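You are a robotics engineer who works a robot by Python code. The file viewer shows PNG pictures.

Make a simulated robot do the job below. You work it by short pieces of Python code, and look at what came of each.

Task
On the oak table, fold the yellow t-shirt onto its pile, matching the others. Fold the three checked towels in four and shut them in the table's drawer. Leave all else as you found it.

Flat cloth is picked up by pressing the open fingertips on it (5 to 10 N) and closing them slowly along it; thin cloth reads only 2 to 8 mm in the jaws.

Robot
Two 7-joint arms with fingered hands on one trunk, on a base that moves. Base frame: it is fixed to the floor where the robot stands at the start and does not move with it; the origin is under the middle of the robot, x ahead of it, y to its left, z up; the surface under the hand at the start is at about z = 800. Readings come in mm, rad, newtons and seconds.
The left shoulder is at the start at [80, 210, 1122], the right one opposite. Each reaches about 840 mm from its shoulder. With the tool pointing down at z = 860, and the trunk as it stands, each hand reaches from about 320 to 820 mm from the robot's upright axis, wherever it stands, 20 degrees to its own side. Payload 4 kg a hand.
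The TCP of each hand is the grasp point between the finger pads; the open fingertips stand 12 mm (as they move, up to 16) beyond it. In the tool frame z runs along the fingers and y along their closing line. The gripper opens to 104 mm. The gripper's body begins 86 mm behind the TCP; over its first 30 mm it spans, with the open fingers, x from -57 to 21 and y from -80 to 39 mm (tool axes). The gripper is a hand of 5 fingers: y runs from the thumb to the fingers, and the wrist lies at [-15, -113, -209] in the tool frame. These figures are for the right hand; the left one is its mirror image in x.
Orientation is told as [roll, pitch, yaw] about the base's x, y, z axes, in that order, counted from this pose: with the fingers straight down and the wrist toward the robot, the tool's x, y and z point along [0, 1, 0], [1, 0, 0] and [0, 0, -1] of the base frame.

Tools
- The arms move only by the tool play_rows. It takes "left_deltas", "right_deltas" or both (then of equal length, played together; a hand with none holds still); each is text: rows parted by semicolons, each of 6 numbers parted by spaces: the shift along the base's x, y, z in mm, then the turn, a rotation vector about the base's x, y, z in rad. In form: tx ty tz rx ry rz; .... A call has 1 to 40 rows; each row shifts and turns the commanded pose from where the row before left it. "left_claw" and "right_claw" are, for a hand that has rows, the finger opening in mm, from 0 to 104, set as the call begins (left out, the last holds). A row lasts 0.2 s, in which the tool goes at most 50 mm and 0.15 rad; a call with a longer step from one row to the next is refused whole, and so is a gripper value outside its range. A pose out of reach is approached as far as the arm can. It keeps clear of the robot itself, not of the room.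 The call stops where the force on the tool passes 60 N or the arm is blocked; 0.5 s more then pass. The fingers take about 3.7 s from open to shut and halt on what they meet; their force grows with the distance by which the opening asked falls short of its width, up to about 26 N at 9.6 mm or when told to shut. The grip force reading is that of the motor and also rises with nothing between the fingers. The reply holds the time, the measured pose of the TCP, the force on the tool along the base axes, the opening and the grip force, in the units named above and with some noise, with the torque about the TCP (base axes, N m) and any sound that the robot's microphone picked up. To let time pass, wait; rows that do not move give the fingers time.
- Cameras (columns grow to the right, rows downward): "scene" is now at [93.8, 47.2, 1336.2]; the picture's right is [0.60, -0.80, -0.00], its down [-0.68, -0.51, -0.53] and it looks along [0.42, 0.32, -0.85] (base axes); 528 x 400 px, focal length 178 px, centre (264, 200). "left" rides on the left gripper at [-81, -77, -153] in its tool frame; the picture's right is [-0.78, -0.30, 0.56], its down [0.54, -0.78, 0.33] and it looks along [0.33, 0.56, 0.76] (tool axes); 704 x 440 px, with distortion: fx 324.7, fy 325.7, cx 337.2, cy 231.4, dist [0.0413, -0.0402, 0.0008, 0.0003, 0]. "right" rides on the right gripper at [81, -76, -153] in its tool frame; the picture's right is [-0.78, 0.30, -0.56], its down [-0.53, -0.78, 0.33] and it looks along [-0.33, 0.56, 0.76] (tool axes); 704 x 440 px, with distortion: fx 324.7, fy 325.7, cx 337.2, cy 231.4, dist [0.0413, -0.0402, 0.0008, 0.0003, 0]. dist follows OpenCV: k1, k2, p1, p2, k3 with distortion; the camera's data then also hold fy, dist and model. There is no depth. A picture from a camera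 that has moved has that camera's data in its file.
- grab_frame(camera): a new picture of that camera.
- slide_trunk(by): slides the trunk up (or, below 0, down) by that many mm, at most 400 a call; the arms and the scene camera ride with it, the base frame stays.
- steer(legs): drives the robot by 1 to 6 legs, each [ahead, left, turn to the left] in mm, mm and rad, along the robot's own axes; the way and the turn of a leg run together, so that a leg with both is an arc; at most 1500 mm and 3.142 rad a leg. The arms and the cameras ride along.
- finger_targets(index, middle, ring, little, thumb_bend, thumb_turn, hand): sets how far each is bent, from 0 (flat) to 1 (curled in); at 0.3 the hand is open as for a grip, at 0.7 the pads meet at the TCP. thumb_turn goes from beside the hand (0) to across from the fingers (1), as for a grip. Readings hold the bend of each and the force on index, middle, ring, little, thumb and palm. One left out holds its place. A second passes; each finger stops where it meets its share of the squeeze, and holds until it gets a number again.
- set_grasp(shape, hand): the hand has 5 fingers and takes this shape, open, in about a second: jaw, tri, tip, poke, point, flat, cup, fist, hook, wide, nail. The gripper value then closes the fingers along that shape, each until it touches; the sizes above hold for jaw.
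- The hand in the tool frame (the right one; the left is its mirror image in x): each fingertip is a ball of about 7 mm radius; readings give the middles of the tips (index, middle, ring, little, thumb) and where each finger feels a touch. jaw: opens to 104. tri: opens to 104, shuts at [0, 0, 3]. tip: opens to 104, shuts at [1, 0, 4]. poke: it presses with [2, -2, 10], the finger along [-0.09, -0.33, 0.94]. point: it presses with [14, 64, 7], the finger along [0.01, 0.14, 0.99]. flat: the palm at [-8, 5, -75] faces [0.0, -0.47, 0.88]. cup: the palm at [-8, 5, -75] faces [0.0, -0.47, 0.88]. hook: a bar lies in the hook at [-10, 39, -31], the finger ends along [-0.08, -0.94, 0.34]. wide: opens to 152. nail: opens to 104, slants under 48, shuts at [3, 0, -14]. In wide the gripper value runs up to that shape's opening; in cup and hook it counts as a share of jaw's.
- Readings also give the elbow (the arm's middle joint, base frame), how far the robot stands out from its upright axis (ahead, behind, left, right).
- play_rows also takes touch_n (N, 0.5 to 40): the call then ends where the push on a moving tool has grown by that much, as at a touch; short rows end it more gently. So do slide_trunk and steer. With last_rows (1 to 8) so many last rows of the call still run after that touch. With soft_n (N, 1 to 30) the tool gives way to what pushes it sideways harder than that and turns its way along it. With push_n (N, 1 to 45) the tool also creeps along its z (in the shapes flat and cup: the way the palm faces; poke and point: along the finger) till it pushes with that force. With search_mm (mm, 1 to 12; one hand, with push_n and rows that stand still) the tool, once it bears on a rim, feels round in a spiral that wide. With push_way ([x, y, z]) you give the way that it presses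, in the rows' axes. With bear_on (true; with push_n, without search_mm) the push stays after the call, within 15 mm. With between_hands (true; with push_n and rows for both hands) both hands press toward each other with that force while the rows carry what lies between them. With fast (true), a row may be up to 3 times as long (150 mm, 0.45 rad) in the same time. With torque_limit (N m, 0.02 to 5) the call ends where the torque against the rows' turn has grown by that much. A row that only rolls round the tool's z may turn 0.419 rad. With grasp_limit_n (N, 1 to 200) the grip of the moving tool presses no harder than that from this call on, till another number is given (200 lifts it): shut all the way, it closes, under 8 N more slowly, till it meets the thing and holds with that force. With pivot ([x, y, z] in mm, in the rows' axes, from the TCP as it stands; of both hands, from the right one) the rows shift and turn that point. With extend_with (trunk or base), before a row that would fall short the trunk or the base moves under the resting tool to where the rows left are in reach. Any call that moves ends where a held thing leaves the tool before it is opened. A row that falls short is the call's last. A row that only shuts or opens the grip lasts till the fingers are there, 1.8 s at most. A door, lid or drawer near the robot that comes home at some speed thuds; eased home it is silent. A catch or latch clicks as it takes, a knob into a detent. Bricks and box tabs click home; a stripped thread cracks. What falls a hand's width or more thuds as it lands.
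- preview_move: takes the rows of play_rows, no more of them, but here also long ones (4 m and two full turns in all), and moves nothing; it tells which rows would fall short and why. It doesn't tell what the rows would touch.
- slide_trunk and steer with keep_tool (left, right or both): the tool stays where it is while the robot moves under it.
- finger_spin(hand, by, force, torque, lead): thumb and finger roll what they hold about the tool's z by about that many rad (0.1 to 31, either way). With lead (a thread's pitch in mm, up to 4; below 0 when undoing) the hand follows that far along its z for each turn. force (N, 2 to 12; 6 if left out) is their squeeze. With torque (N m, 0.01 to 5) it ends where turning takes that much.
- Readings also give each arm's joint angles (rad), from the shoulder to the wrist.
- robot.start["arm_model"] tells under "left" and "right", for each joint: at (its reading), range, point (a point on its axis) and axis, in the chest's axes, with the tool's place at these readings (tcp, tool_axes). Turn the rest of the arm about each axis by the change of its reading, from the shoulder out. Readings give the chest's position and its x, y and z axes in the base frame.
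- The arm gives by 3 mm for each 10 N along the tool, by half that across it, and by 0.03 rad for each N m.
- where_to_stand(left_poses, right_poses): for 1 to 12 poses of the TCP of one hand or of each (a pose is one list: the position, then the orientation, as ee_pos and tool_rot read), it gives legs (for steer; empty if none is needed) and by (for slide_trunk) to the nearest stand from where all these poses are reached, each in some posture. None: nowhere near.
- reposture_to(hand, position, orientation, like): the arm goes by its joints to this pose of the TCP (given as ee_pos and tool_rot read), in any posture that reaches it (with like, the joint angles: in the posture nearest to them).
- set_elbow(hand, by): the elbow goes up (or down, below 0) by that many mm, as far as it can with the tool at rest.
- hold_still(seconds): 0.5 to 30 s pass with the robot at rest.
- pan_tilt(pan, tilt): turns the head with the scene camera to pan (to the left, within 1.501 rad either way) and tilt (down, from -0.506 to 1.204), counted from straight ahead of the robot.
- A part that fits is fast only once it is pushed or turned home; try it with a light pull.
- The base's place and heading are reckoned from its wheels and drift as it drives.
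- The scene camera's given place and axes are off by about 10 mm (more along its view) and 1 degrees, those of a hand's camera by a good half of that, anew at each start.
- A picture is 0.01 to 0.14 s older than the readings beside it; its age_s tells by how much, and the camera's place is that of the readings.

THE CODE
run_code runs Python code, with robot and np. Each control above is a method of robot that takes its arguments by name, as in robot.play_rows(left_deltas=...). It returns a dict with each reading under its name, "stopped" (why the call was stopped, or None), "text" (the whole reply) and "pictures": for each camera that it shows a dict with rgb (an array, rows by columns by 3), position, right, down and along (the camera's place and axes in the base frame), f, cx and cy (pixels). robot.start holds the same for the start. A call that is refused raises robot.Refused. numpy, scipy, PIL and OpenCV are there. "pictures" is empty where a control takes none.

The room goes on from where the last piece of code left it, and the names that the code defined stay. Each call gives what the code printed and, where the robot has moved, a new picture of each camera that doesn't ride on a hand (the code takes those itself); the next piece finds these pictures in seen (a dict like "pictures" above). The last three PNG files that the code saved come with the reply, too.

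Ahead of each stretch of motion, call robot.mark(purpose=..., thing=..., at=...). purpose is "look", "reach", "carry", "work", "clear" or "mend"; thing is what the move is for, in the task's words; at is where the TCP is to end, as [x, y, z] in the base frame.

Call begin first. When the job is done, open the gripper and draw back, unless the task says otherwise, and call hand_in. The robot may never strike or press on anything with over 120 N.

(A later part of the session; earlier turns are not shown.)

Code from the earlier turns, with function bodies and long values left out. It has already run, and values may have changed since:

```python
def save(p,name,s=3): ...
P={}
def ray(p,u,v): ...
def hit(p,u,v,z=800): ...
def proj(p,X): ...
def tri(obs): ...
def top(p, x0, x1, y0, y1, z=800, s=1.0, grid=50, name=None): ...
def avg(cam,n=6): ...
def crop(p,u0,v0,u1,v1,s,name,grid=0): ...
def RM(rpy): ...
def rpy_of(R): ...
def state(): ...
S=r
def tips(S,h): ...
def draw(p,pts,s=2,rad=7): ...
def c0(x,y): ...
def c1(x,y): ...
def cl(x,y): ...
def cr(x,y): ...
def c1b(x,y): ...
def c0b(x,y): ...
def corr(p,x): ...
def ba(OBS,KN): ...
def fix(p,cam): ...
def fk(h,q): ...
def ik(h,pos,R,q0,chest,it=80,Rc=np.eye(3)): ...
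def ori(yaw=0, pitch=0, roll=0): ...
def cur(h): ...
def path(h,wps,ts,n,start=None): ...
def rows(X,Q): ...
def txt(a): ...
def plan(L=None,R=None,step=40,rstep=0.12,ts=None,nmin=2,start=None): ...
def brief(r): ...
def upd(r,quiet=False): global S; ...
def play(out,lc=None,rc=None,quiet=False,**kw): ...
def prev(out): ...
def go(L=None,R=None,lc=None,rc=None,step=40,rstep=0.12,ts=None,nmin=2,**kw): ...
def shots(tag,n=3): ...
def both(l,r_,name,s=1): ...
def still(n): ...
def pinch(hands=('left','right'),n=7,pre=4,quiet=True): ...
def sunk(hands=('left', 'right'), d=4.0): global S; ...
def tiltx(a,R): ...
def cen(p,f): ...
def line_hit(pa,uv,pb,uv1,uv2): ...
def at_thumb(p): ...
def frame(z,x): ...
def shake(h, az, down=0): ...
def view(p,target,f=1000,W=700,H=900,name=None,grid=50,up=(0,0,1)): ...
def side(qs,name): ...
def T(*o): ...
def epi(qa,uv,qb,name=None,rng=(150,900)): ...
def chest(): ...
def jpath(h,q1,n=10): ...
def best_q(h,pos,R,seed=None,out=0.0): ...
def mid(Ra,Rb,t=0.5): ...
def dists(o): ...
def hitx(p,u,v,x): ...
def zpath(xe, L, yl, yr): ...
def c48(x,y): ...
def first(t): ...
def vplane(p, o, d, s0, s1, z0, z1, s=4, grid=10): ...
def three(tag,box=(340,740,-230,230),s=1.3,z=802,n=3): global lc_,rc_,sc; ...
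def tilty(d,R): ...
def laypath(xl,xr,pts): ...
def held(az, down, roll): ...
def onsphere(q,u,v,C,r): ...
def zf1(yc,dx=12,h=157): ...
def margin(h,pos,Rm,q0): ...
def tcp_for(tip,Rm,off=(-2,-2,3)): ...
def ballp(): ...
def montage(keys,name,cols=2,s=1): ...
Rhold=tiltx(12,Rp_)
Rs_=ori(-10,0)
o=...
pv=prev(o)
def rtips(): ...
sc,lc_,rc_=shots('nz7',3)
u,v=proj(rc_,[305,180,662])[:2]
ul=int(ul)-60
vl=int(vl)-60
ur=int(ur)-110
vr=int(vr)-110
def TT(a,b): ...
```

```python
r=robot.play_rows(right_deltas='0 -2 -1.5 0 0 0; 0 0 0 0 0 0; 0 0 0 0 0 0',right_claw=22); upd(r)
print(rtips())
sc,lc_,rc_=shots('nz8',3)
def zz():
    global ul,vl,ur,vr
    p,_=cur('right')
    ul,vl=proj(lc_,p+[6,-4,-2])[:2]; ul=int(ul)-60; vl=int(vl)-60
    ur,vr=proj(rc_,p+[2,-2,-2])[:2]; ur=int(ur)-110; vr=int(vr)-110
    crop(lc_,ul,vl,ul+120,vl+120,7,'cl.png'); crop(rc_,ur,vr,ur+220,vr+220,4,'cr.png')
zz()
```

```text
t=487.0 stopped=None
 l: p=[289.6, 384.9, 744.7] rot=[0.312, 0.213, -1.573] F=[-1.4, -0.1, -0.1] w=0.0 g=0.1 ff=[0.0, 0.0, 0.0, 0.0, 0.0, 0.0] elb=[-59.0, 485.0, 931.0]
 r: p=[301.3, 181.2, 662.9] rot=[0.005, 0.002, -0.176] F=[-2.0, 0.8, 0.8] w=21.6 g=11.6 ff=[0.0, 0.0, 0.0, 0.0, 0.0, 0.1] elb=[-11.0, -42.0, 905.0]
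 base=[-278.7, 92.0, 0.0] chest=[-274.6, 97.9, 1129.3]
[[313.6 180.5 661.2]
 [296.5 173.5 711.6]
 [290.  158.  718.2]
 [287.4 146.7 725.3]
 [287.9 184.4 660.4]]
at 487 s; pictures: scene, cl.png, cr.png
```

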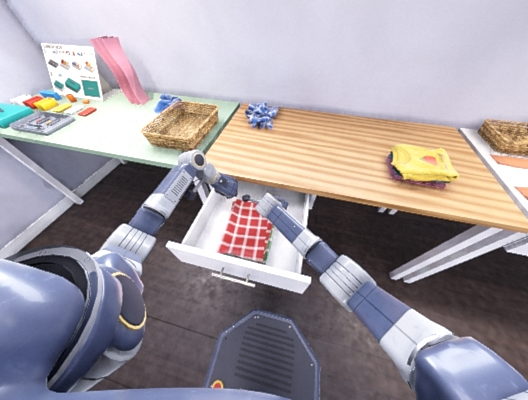

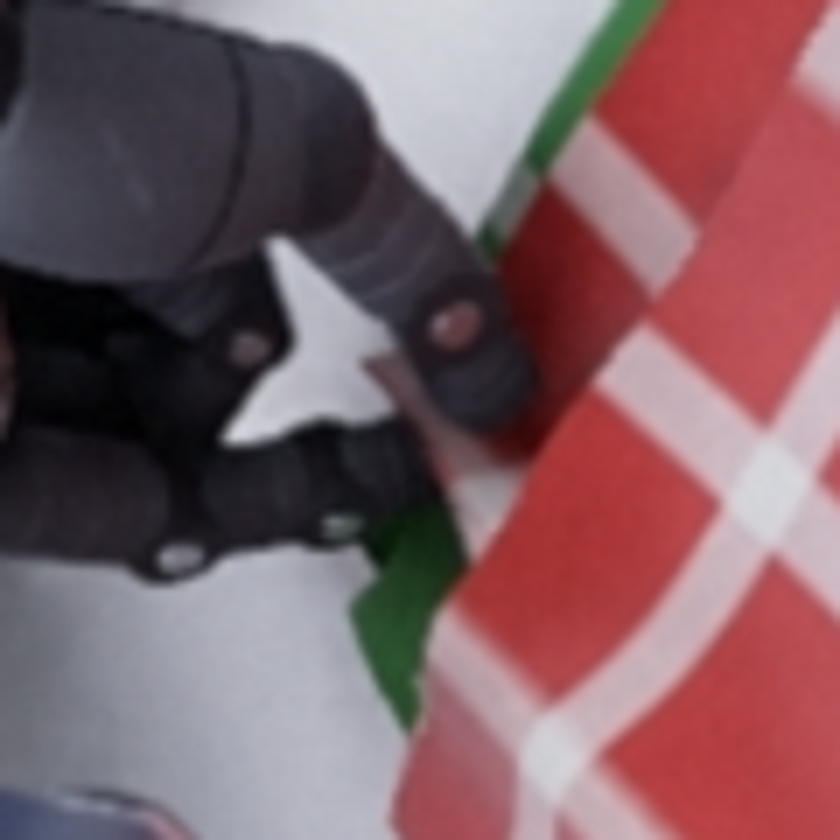

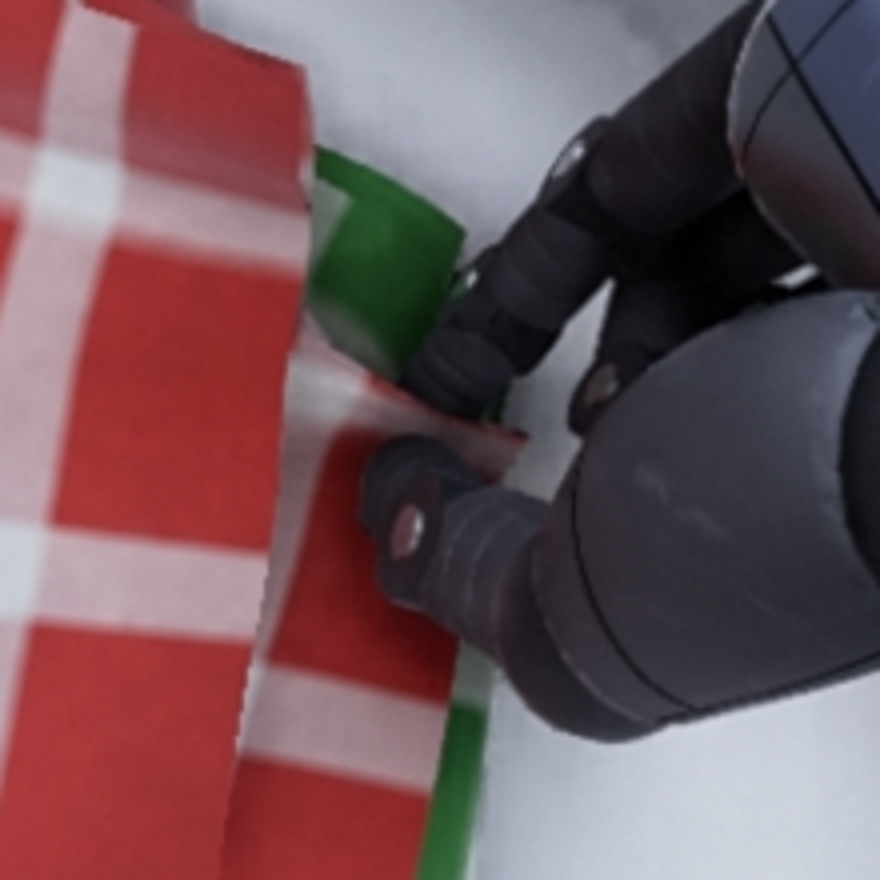

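```python
r=robot.play_rows(right_deltas='-1 1.5 0 0 0 0; 0 0 0 0 0 0; 0 0 0 0 0 0; 0 0 0 0 0 0; 0 0 0 0 0 0',right_claw=0); upd(r)
print(rtips())
r=robot.play_rows(right_deltas='-1 1 8 0 0 0; -2 2 10 0 0 0; -2 2 10 0 0 0'); upd(r)
sc,lc_,rc_=shots('nz9',3)
zz(); both(lc_,rc_,'both.png',1)
```

```text
t=488.5 stopped=None
 l: p=[289.6, 384.9, 744.7] rot=[0.312, 0.213, -1.573] F=[-1.4, -0.2, -0.1] w=0.0 g=0.1 ff=[0.0, 0.1, 0.1, 0.0, 0.1, 0.0] elb=[-59.0, 485.0, 931.0]
 r: p=[301.2, 182.5, 663.9] rot=[0.005, 0.002, -0.175] F=[-1.3, 0.7, 2.0] w=6.0 g=25.9 ff=[0.0, 0.0, 0.1, 0.0, 0.0, 0.0] elb=[-11.0, -41.0, 906.0]
 base=[-278.7, 92.0, 0.0] chest=[-274.6, 98.0, 1129.3]
[[306.6 183.4 662.1]
 [298.2 174.2 722.2]
 [292.4 158.1 729. ]
 [288.7 145.7 734.4]
 [296.  183.  662.7]]
t=489.4 stopped=None
 l: p=[289.6, 384.9, 744.7] rot=[0.312, 0.213, -1.573] F=[-1.4, -0.2, -0.1] w=0.0 g=0.1 ff=[0.0, 0.0, 0.0, 0.0, 0.0, 0.0] elb=[-59.0, 485.0, 931.0]
 r: p=[296.0, 187.3, 691.6] rot=[0.005, 0.002, -0.176] F=[-1.2, 1.3, -2.6] w=5.7 g=26.2 ff=[0.0, 0.0, 0.0, 0.1, 0.1, 0.0] elb=[-10.0, -43.0, 905.0]
 base=[-278.7, 92.0, 0.0] chest=[-274.5, 98.0, 1129.3]
at 489 s; pictures: scene, cl.png, cr.png, both.png
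```

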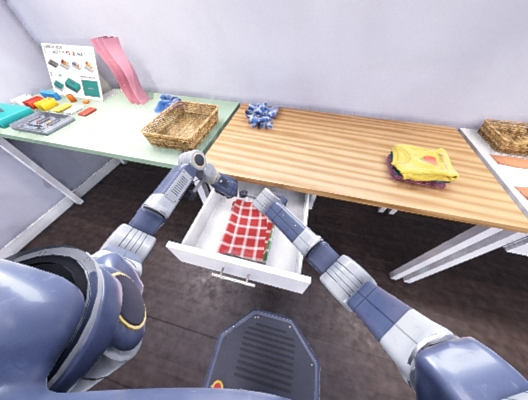

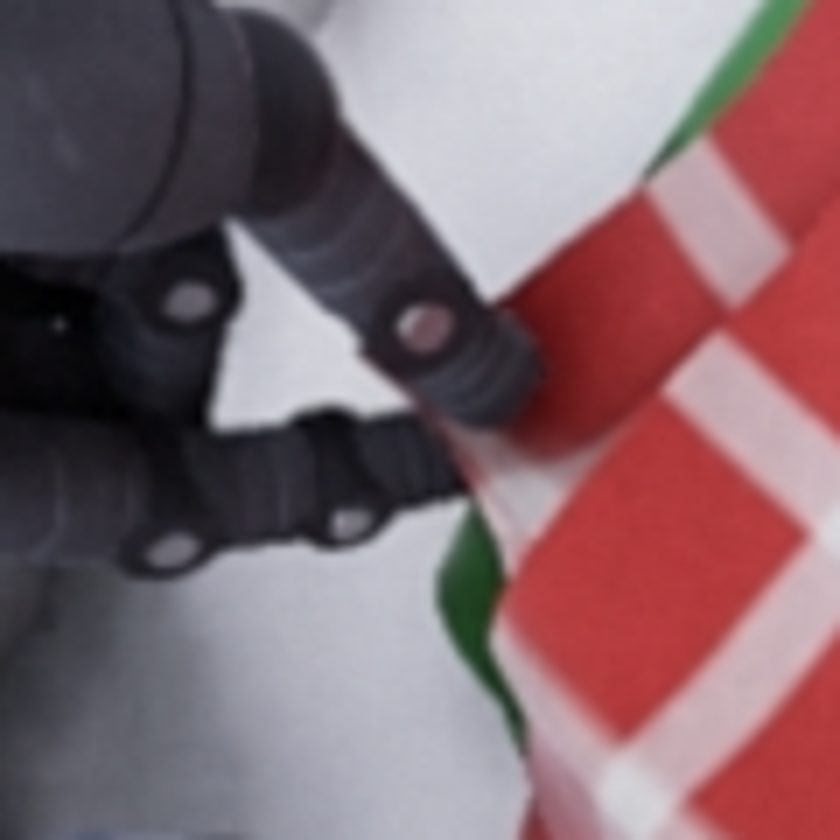

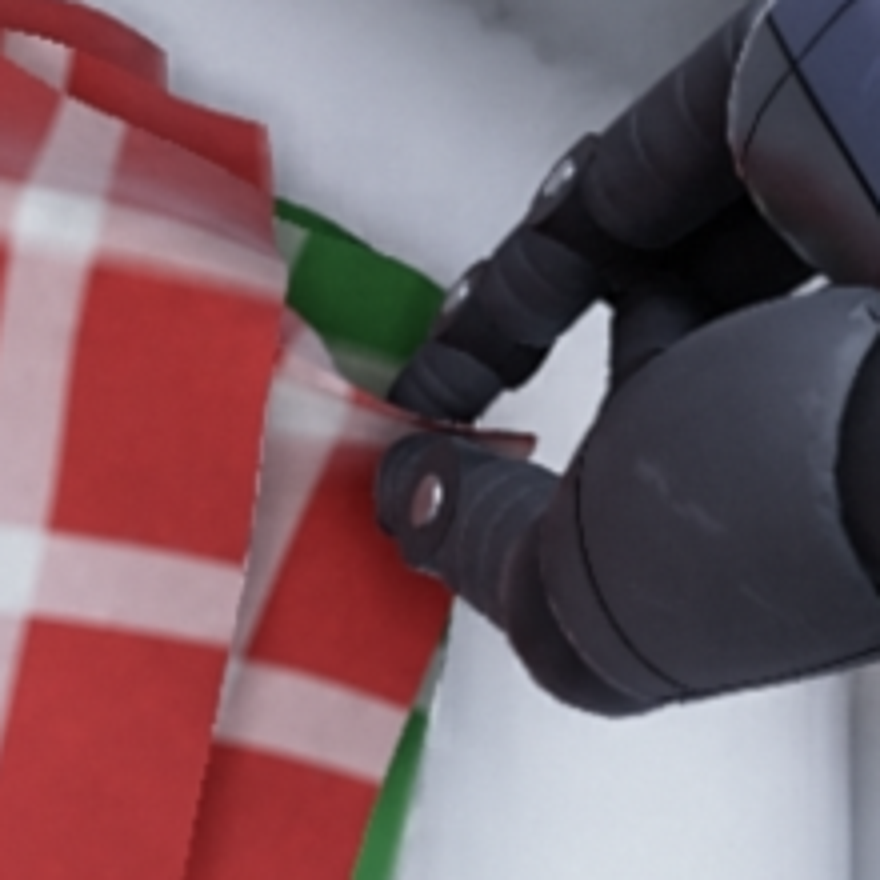

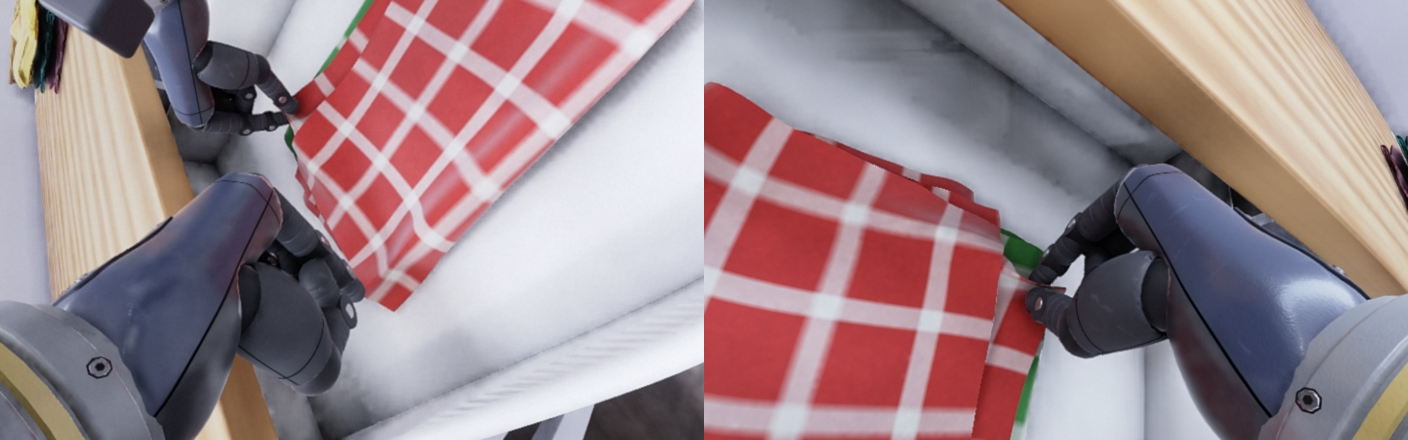

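```python
def handpose(pic,h):
    if h=='left':
        c=np.array([-81,-77,-153.]); M=np.array([[-0.78,-0.30,0.56],[0.54,-0.78,0.33],[0.33,0.56,0.76]]).T
    else:
        c=np.array([81,-76,-153.]); M=np.array([[-0.78,0.30,-0.56],[-0.53,-0.78,0.33],[-0.33,0.56,0.76]]).T
    W=np.array([pic['right'],pic['down'],pic['along']]).T
    U,_,Vt=np.linalg.svd(W@M.T); Rm=U@Vt
    return np.array(pic['position'])-Rm@c,Rm
for k in ['r12']+['r%db'%i for i in range(13,28)]:
    pl,Rl=handpose(P['l'+k],'left'); pr,Rr=handpose(P['r'+k],'right')
    print(k,'scene',np.round(P['s'+k]['position']),'L',pl.round(),Rl[:,2].round(2),Rl[:,1].round(2),'R',pr.round(),Rr[:,2].round(2),Rr[:,1].round(2))
montage(['sr%db'%i for i in range(13,25)],'m1.png',cols=3)
```

```text
r12 scene [ 198. -109. 1503.] L [ 668.  129. 1155.] [ 0.41 -0.88 -0.25] [ 0.9   0.43 -0.01] R [ 705. -185.  885.] [ 0.07  0.02 -1.  ] [0.96 0.26 0.07]
r13b scene [ 196. -109. 1503.] L [ 667.  129. 1155.] [ 0.41 -0.88 -0.25] [ 0.9   0.43 -0.  ] R [ 692. -178.  812.] [ 0.02 -0.01 -1.  ] [ 0.98 -0.21  0.02]
r14b scene [ 198. -109. 1503.] L [ 668.  129. 1155.] [ 0.41 -0.88 -0.25] [ 0.9   0.43 -0.01] R [ 690. -171.  885.] [ 0.13 -0.02 -0.99] [ 0.98 -0.14  0.13]
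r15b scene [ 198. -109. 1502.] L [ 668.  129. 1155.] [ 0.41 -0.88 -0.25] [ 0.9   0.43 -0.01] R [ 720.  -90. 1474.] [ 0.7   0.49 -0.53] [0.43 0.3  0.85]
r16b scene [ 199. -109. 1502.] L [ 668.  129. 1155.] [ 0.41 -0.88 -0.25] [ 0.9   0.43 -0.  ] R [ 691. -136. 1478.] [ 0.39  0.92 -0.1 ] [-0.7   0.37  0.61]
r17b scene [ 199. -110. 1502.] L [ 686.  -28. 1158.] [-0.12 -0.98 -0.17] [ 0.99 -0.12 -0.01] R [ 691. -136. 1478.] [ 0.39  0.92 -0.1 ] [-0.7   0.37  0.61]
r18b scene [ 199. -110. 1502.] L [ 676.  -92. 1157.] [-0.12 -0.98 -0.18] [ 0.99 -0.12  0.  ] R [ 691. -136. 1478.] [ 0.39  0.92 -0.1 ] [-0.7   0.37  0.61]
r19b scene [ 199. -110. 1502.] L [ 672.  -97. 1158.] [-0.12 -0.98 -0.18] [ 0.99 -0.12  0.  ] R [ 691. -136. 1478.] [ 0.39  0.92 -0.1 ] [-0.7   0.37  0.61]
r20b scene [ 199. -109. 1502.] L [ 777.  154. 1394.] [ 0.67 -0.32 -0.67] [ 0.61 -0.27  0.75] R [ 777. -162. 1394.] [ 0.69  0.28 -0.67] [0.62 0.25 0.74]
r21b scene [ 195. -109. 1503.] L [ 432.  137. 1044.] [ 0.6  -0.51 -0.62] [ 0.47 -0.39  0.79] R [ 433. -180. 1024.] [ 0.25  0.56 -0.79] [0.32 0.72 0.62]
r22b scene [ 198. -109. 1503.] L [700. 137. 851.] [ 0.26 -0.07 -0.96] [ 0.92 -0.27  0.27] R [ 680. -180.  853.] [ 0.33  0.1  -0.94] [0.9  0.26 0.34]
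r23b scene [ 198. -109. 1503.] L [751. 135. 821.] [ 0.11 -0.02 -0.99] [ 0.98 -0.17  0.11] R [ 726. -181.  820.] [ 0.13  0.01 -0.99] [0.99 0.11 0.13]
r24b scene [ 199. -109. 1503.] L [752. 141. 881.] [ 0.09 -0.04 -0.99] [ 0.92 -0.37  0.1 ] R [ 722. -185.  880.] [ 0.11  0.03 -0.99] [0.94 0.31 0.11]
r25b scene [ 274. -133. 1503.] L [737. -27. 832.] [-0. -0. -1.] [ 0. -1.  0.] R [521. -28. 832.] [-0.  0. -1.] [-0.  1.  0.]
r26b scene [ 274. -133. 1503.] L [731. -25. 867.] [ 0. -0. -1.] [ 0. -1.  0.] R [521. -28. 867.] [-0.01  0.   -1.  ] [-0.  1.  0.]
r27b scene [ 274. -133. 1503.] L [733. -25. 903.] [-0.01  0.   -1.  ] [ 0.01 -1.   -0.  ] R [521. -28. 903.] [ 0.   -0.01 -1.  ] [ 0.    1.   -0.01]
at 489 s; pictures: m1.png
```

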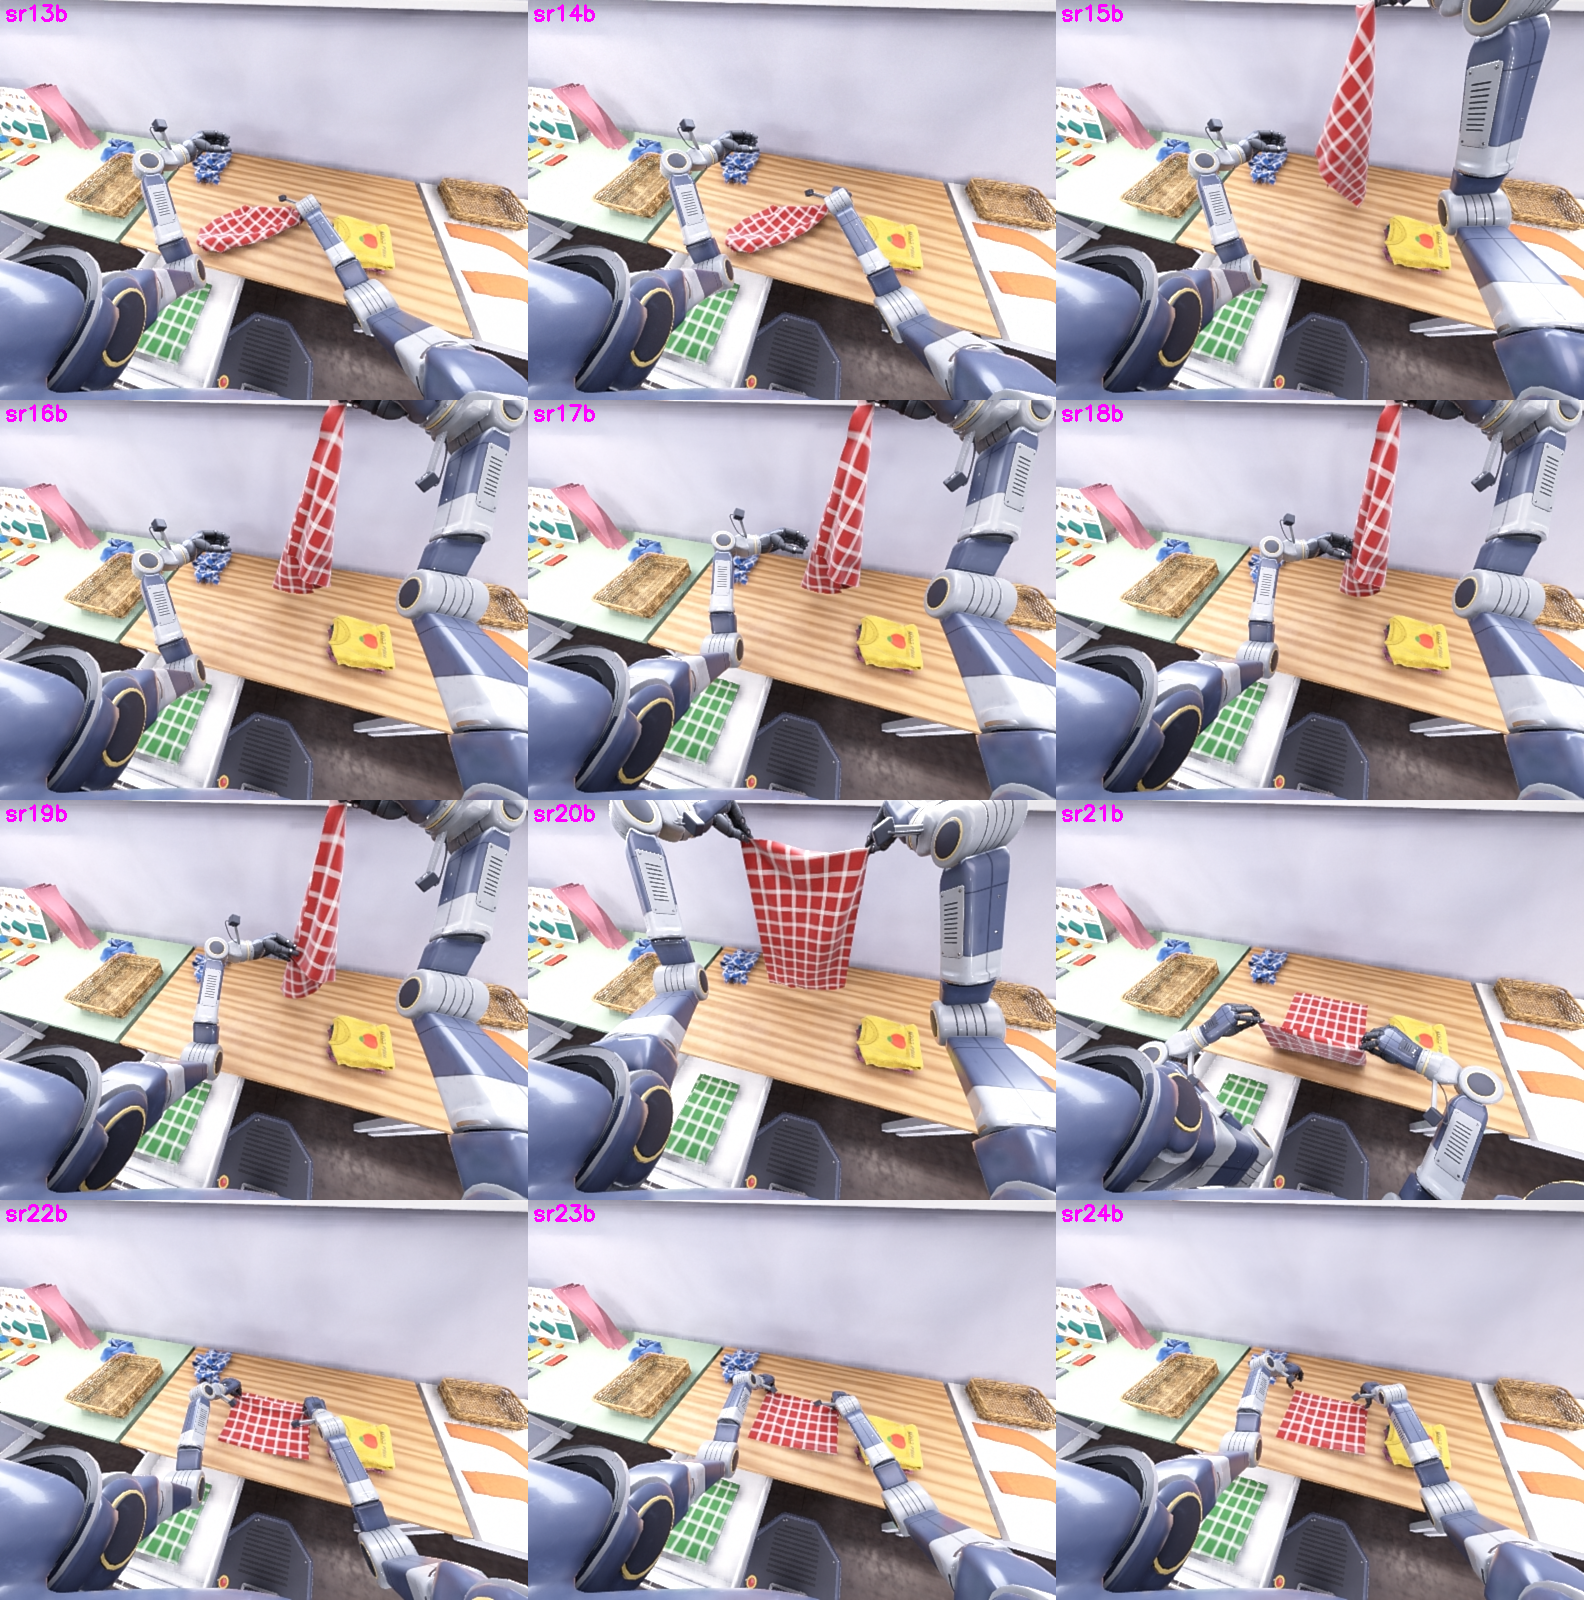

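```python
robot.mark(purpose='mend',thing='red checked towel: lift it out to fold it again',at=[225,235,1050])
o=plan(L=[((275,415,850),mid(Rhold,shake('left',-65,15),0.25)),((275,440,940),mid(Rhold,shake('left',-65,15),0.6)),((290,430,1000),shake('left',-65,15))],
       R=[((280,205,760),ori(-7,6)),((245,235,900),ori(3,22)),((225,235,1050),ori(15,38))],step=24)
pv=prev(o); print(dists(o))
if 'every row is in reach' in pv['text']:
    play(o)
sc,lc_,rc_=shots('nz10',3)
save(sc,'sc.png',2); both(lc_,rc_,'both.png',1)
```

```text
preview 23 rows: every row is in reach
left fingertips at the last pose, as now bent (base frame): [[293.0, 428.0, 1002.0], [266.0, 472.0, 1004.0], [258.0, 482.0, 990.0], [252.0, 490.0, 980.0], [271.0, 464.0, 1017.0]]
right fingertips at the last pose, as now bent (base frame): [[230.0, 239.0, 1052.0], [190.0, 218.0, 1095.0], [189.0, 200.0, 1098.0], [187.0, 187.0, 1102.0], [221.0, 233.0, 1046.0]]
[206.489 209.992 214.973 220.688 225.268 227.979 228.543 227.099 224.263 220.693 217.016 213.786 211.449 210.122 209.346 209.01  209.033 209.343
 209.868 210.441 210.949 211.33  211.542]
t=494.5 stopped=None
 l: p=[290.7, 430.6, 999.4] rot=[-1.304, 0.005, 0.435] F=[0.0, -1.3, -2.5] w=0.0 g=0.0 ff=[0.0, 0.0, 0.0, 0.1, 0.0, 0.0] elb=[-134.0, 464.0, 882.0]
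 r: p=[224.5, 235.8, 1049.8] rot=[0.0, -0.663, 0.257] F=[0.4, -0.9, -0.3] w=4.1 g=25.4 ff=[0.0, 0.1, 0.1, 0.1, 0.0, 0.0] elb=[27.0, -54.0, 939.0]
 base=[-278.7, 92.0, 0.0] chest=[-275.0, 98.2, 1129.9]
at 495 s; pictures: scene, sc.png, both.png
```

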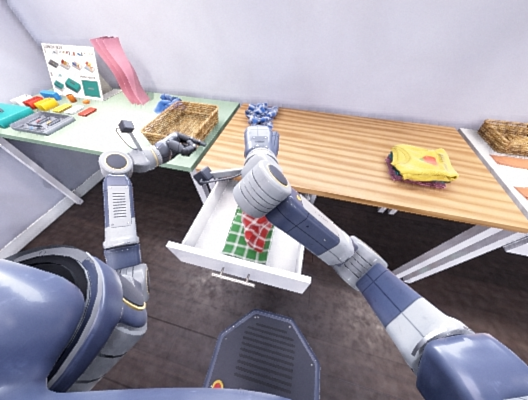

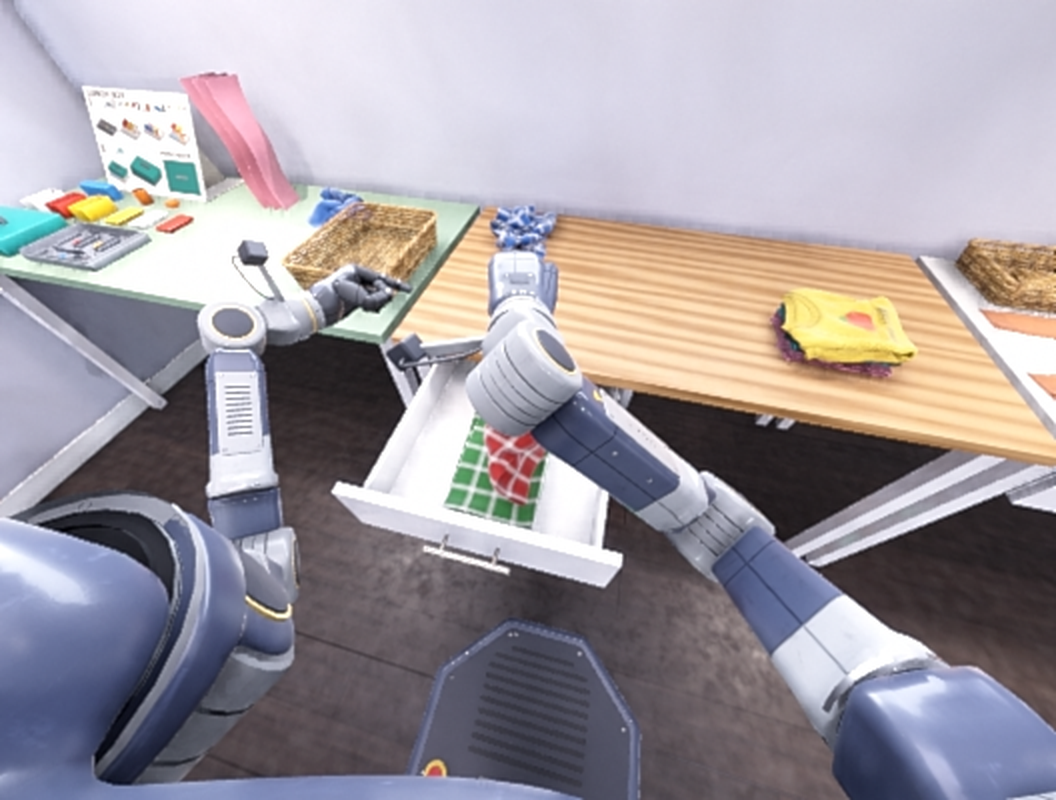

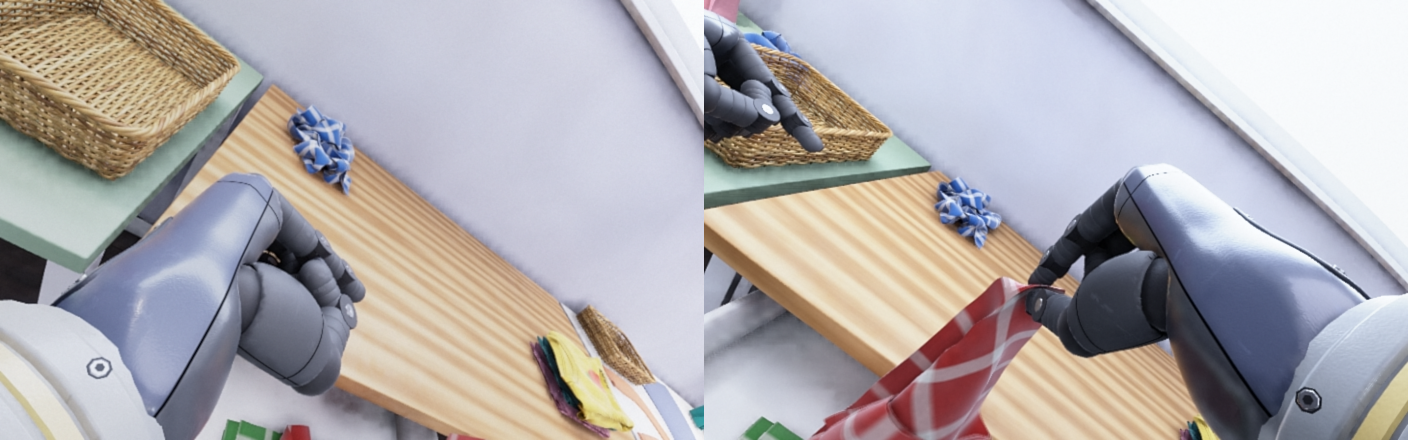

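```python
robot.mark(purpose='mend',thing='red checked towel: hang it from its corner',at=[328,85,1478])
upd(robot.slide_trunk(by=149),quiet=True)
pL,RL=cur('left'); pR,RR=cur('right'); print(pL,pR,S['chest position'])
Rh=held(67,6,52)
o=plan(L=[((306,349,1155),shake('left',-65,15))],R=[((235,215,1320),ori(28,54)),((270,160,1440),mid(ori(35,58),Rh,0.4)),((328,85,1480),Rh)],step=26,rstep=0.09)
pv=prev(o); print(dists(o))
```

```text
[ 290.4  430.6 1147.6] [ 224.8  235.7 1198.2] [-274.5, 98.5, 1278.8]
preview 22 rows: every row is in reach
left fingertips at the last pose, as now bent (base frame): [[308.0, 346.0, 1159.0], [281.0, 390.0, 1160.0], [273.0, 399.0, 1146.0], [267.0, 408.0, 1136.0], [286.0, 382.0, 1173.0]]
right fingertips at the last pose, as now bent (base frame): [[325.0, 88.0, 1481.0], [311.0, 28.0, 1492.0], [321.0, 19.0, 1504.0], [327.0, 11.0, 1514.0], [335.0, 83.0, 1478.0]]
[213.471 217.709 225.847 238.649 253.358 268.407 284.514 301.884 319.459 336.157 350.904 362.65  371.403 379.796 387.897 395.553 402.614 408.892
 413.549 416.604 418.425 419.291]
at 498 s; pictures: scene
```

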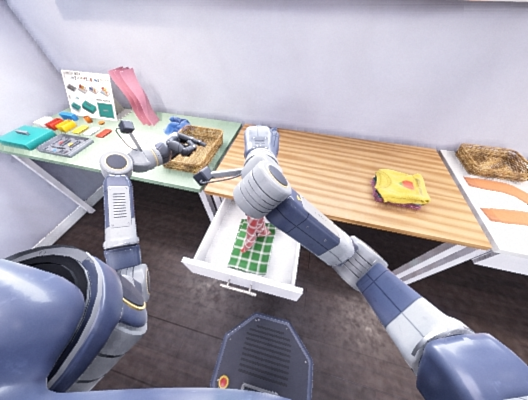

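```python
play(o)
upd(robot.set_grasp(shape='jaw',hand='left'),quiet=True)
sc,lc_,rc_=shots('nz11',3)
save(sc,'sc.png',2); both(lc_,rc_,'both.png',1)
```

```text
t=505.8 stopped=None
 l: p=[305.3, 348.4, 1156.4] rot=[-1.311, 0.002, 0.44] F=[-1.2, -1.2, -1.6] w=0.0 g=0.1 ff=[0.0, 0.0, 0.1, 0.0, 0.0, 0.0] elb=[-126.0, 441.0, 1019.0]
 r: p=[327.7, 84.4, 1481.0] rot=[-1.431, -0.653, 2.656] F=[0.0, -0.3, -2.6] w=3.1 g=25.9 ff=[0.1, 0.1, 0.1, 0.1, 0.0, 0.0] elb=[97.0, -169.0, 1261.0]
 base=[-278.7, 92.0, 0.0] chest=[-273.8, 97.1, 1277.8]
at 507 s; pictures: scene, sc.png, both.png
```

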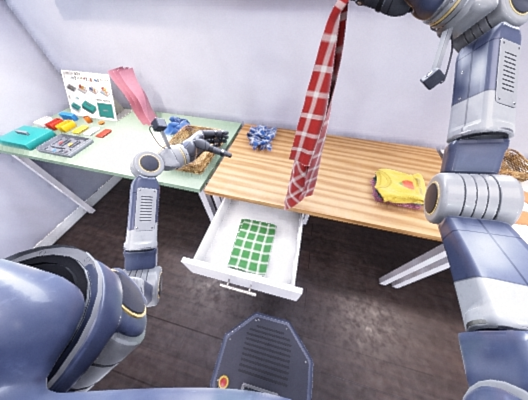

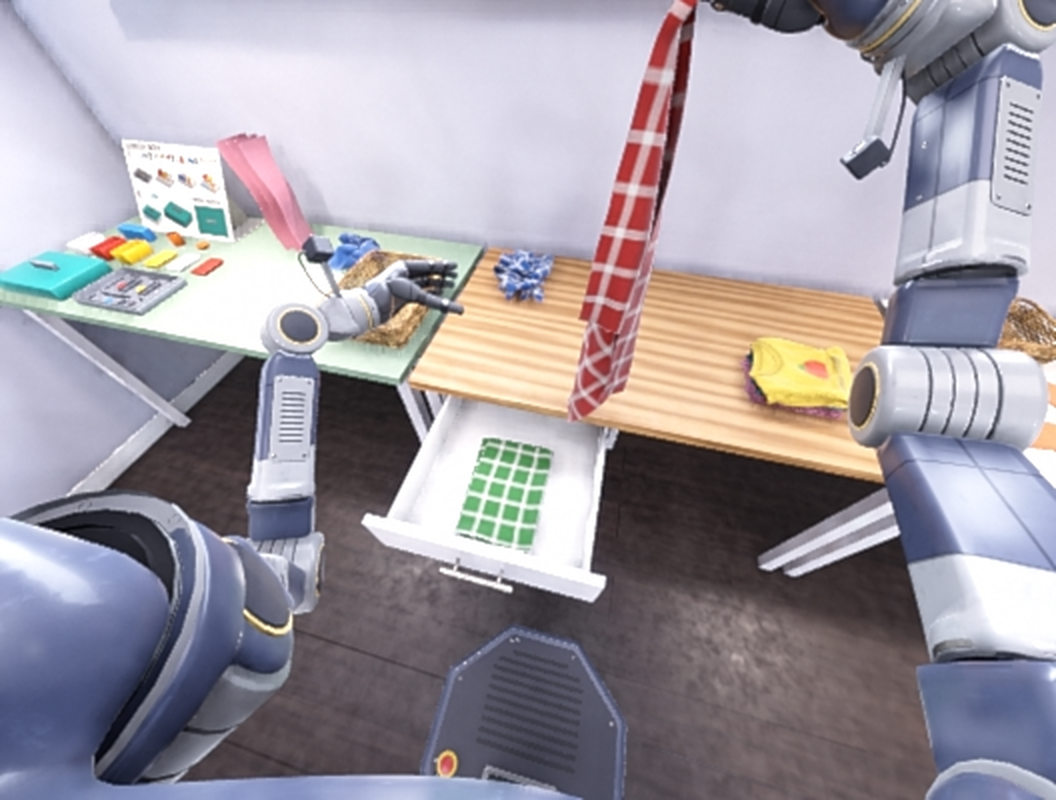

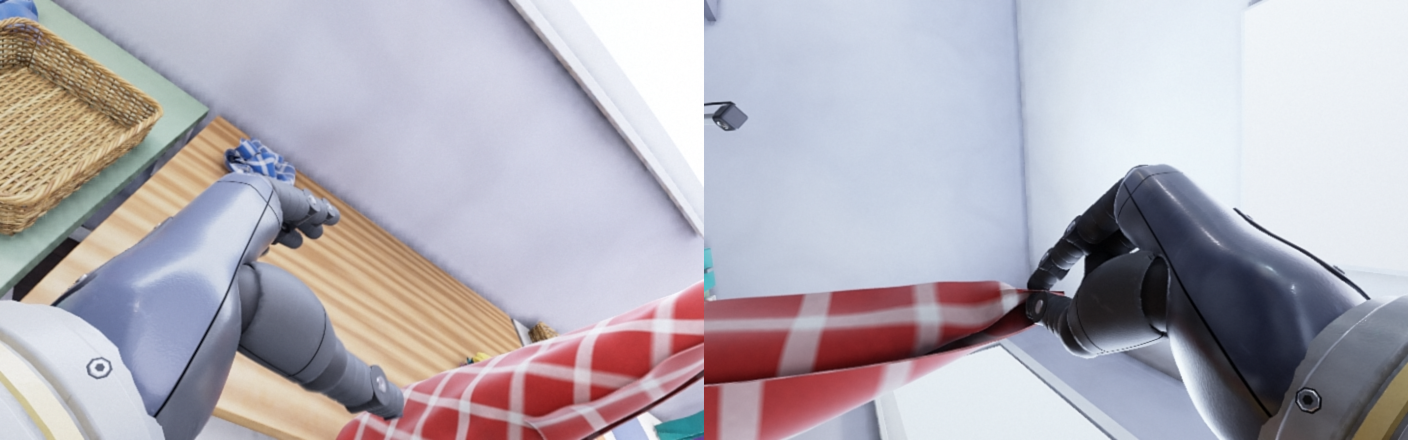

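```python
crop(sc,260,0,380,220,5,'cs.png',grid=10)
q1=view(lc_,[320,90,1150],f=700,W=600,H=900,grid=50)
q2=view(rc_,[320,110,1380],f=600,W=600,H=900,grid=50)
side([q1,q2],'sv.png')
```

```text
at 507 s; pictures: cs.png, sv.png
```

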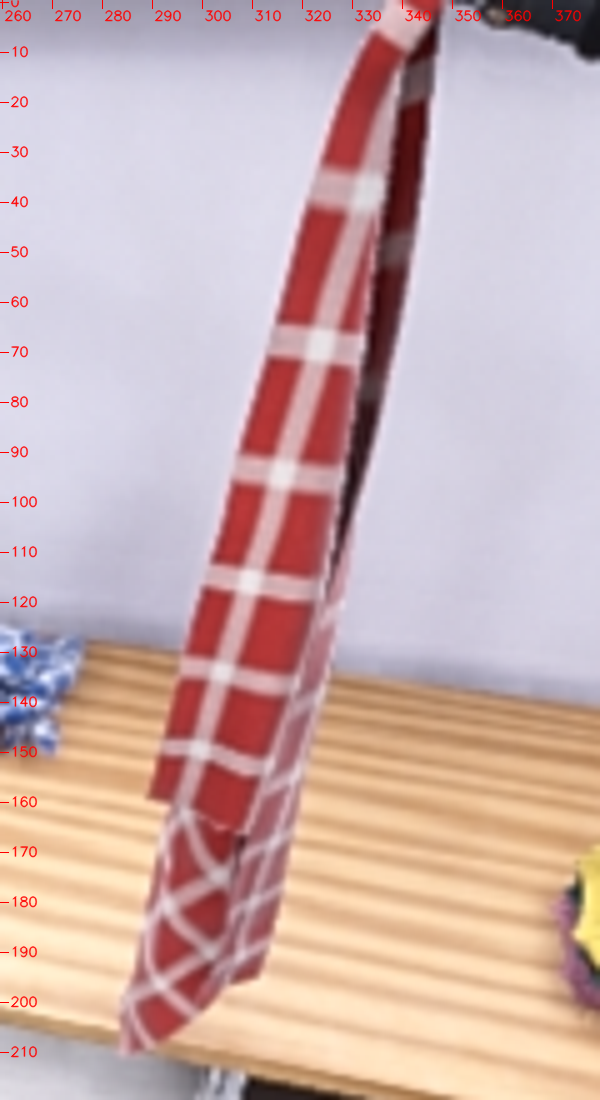

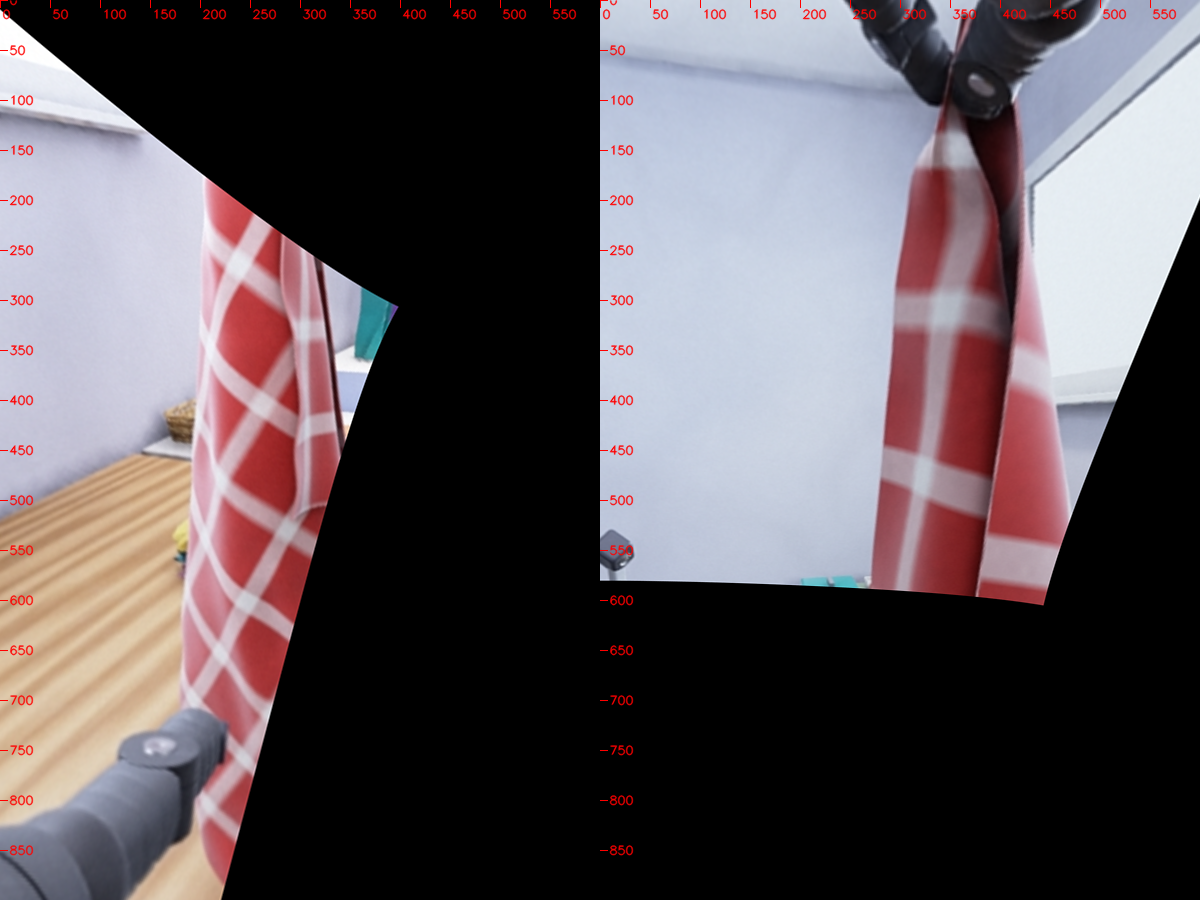

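```python
q1=view(lc_,[300,100,1150],f=1400,W=600,H=900,grid=50)
q2=view(sc,[300,100,1150],f=1800,W=600,H=900,grid=50)
side([q1,q2],'sv.png')
```

```text
at 507 s; pictures: sv.png
```

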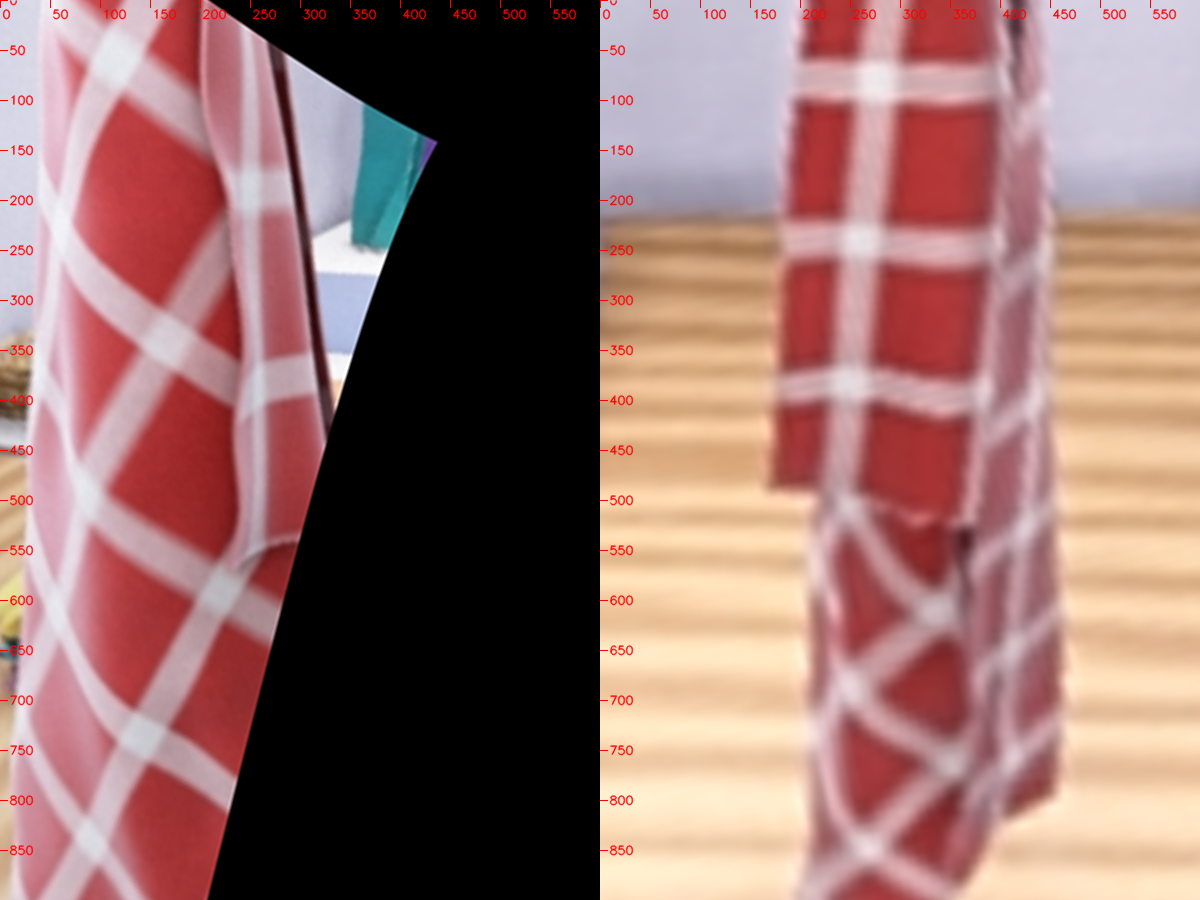

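```python
print('cam',np.round(lc_['position']),np.round(sc['position']))
T((q1,236,570),(q2,169,490))
T((q1,234,410),(q2,175,388))
T((q1,222,190),(q2,182,238))
T((q1,257,385),(q2,245,385))
T((q1,248,188),(q2,258,238))
T((q1,315,370),(q2,378,400))
T((q1,262,550),(q2,235,495))
for X in [(0,)]:
    pass
```

```text
cam [ 179.  438. 1275.] [-158.  118. 1497.]
[ 302.1  142.6 1132.6] [0.6, 0.6]
[ 303.2  138.9 1172.8] [0.2, 0.2]
[ 306.9  134.8 1224.8] [0.1, 0.1]
[ 305.5  117.1 1172.4] [0.3, 0.3]
[ 309.6  112.2 1222.3] [0.3, 0.3]
[ 304.4   75.1 1165.6] [0.1, 0.1]
[ 303.4  121.2 1129. ] [0.5, 0.5]
at 507 s; pictures: none, as the robot has not moved
```

```python
A=[(222,595),(143,738),(92,840),(90,500),(160,342),(115,58),(60,225),(50,620)]
B=[(245,510),(337,610),(247,688),(347,765),(265,848),(212,560),(215,770)]
import io,contextlib
for a in A:
    for b in B:
        f=io.StringIO()
        with contextlib.redirect_stdout(f): X=T((q1,*a),(q2,*b))
        s=f.getvalue().strip()
        e=float(s.split('[')[-1].split(',')[0])
        if e<3: print(a,b,s)
# rays of the left camera through the body, at y=120 / 100
for a in [(222,595),(160,342),(90,500),(30,500)]:
    o_,d_=ray(q1,*a)[:2] if len(ray(q1,*a))==2 else (np.array(q1['position']),ray(q1,*a))
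    print(a,[ (o_+d_*((y-o_[1])/d_[1])).round() for y in (130,110,90)])
```

```text
(222, 595) (245, 510) [ 316.3  118.  1112.4] [0.3, 0.3]
(143, 738) (212, 560) [ 336.4  130.5 1071.9] [1.4, 1.4]
(222, 595) [array([ 311.,  130., 1118.]), array([ 320.,  110., 1108.]), array([ 328.,   90., 1098.])]
(160, 342) [array([ 327.,  130., 1185.]), array([ 336.,  110., 1180.]), array([ 346.,   90., 1174.])]
(90, 500) [array([ 349.,  130., 1140.]), array([ 360.,  110., 1131.]), array([ 371.,   90., 1123.])]
(30, 500) [array([ 367.,  130., 1138.]), array([ 379.,  110., 1129.]), array([ 391.,   90., 1120.])]
at 507 s; pictures: none, as the robot has not moved
```

```python
robot.mark(purpose='mend',thing='red checked towel: grasp its second corner',at=[294,131,1151])
Rg=shake('left',-92,10)
o=plan(L=[((298,250,1160),shake('left',-85,11)),((295,178,1158),Rg)],step=30)
pv=prev(o)
if 'every row is in reach' in pv['text']: play(o,lc=38)
sc,lc_,rc_=shots('nz12',3)
q1=view(lc_,[300,135,1150],f=900,W=600,H=700,grid=50)
q2=view(sc,[300,135,1150],f=1800,W=600,H=700,grid=50)
side([q1,q2],'sv.png')
print(tips(S,'left'))
```

```text
preview 7 rows: every row is in reach
left fingertips at the last pose, as now bent (base frame): [[353.0, 173.0, 1164.0], [354.0, 174.0, 1147.0], [354.0, 180.0, 1132.0], [353.0, 203.0, 1119.0], [236.0, 178.0, 1157.0]]
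t=509.5 stopped=None
 l: p=[294.4, 177.8, 1158.5] rot=[-1.398, -0.002, -0.035] F=[-0.7, -1.2, -0.3] w=36.3 g=0.1 ff=[0.1, 0.1, 0.0, 0.0, 0.0, 0.1] elb=[-75.0, 430.0, 1034.0]
 r: p=[328.0, 83.9, 1480.9] rot=[-1.433, -0.653, 2.656] F=[0.3, 2.1, -1.0] w=3.1 g=26.4 ff=[0.1, 0.0, 0.0, 0.0, 0.0, 0.0] elb=[97.0, -169.0, 1261.0]
 base=[-278.7, 92.0, 0.0] chest=[-273.5, 96.8, 1279.0]
[[ 318.319  172.485 1163.249]
 [ 320.247  175.204 1147.294]
 [ 320.702  181.606 1132.07 ]
 [ 323.93   195.83  1118.03 ]
 [ 271.708  175.539 1157.922]]
at 510 s; pictures: scene, sv.png
```

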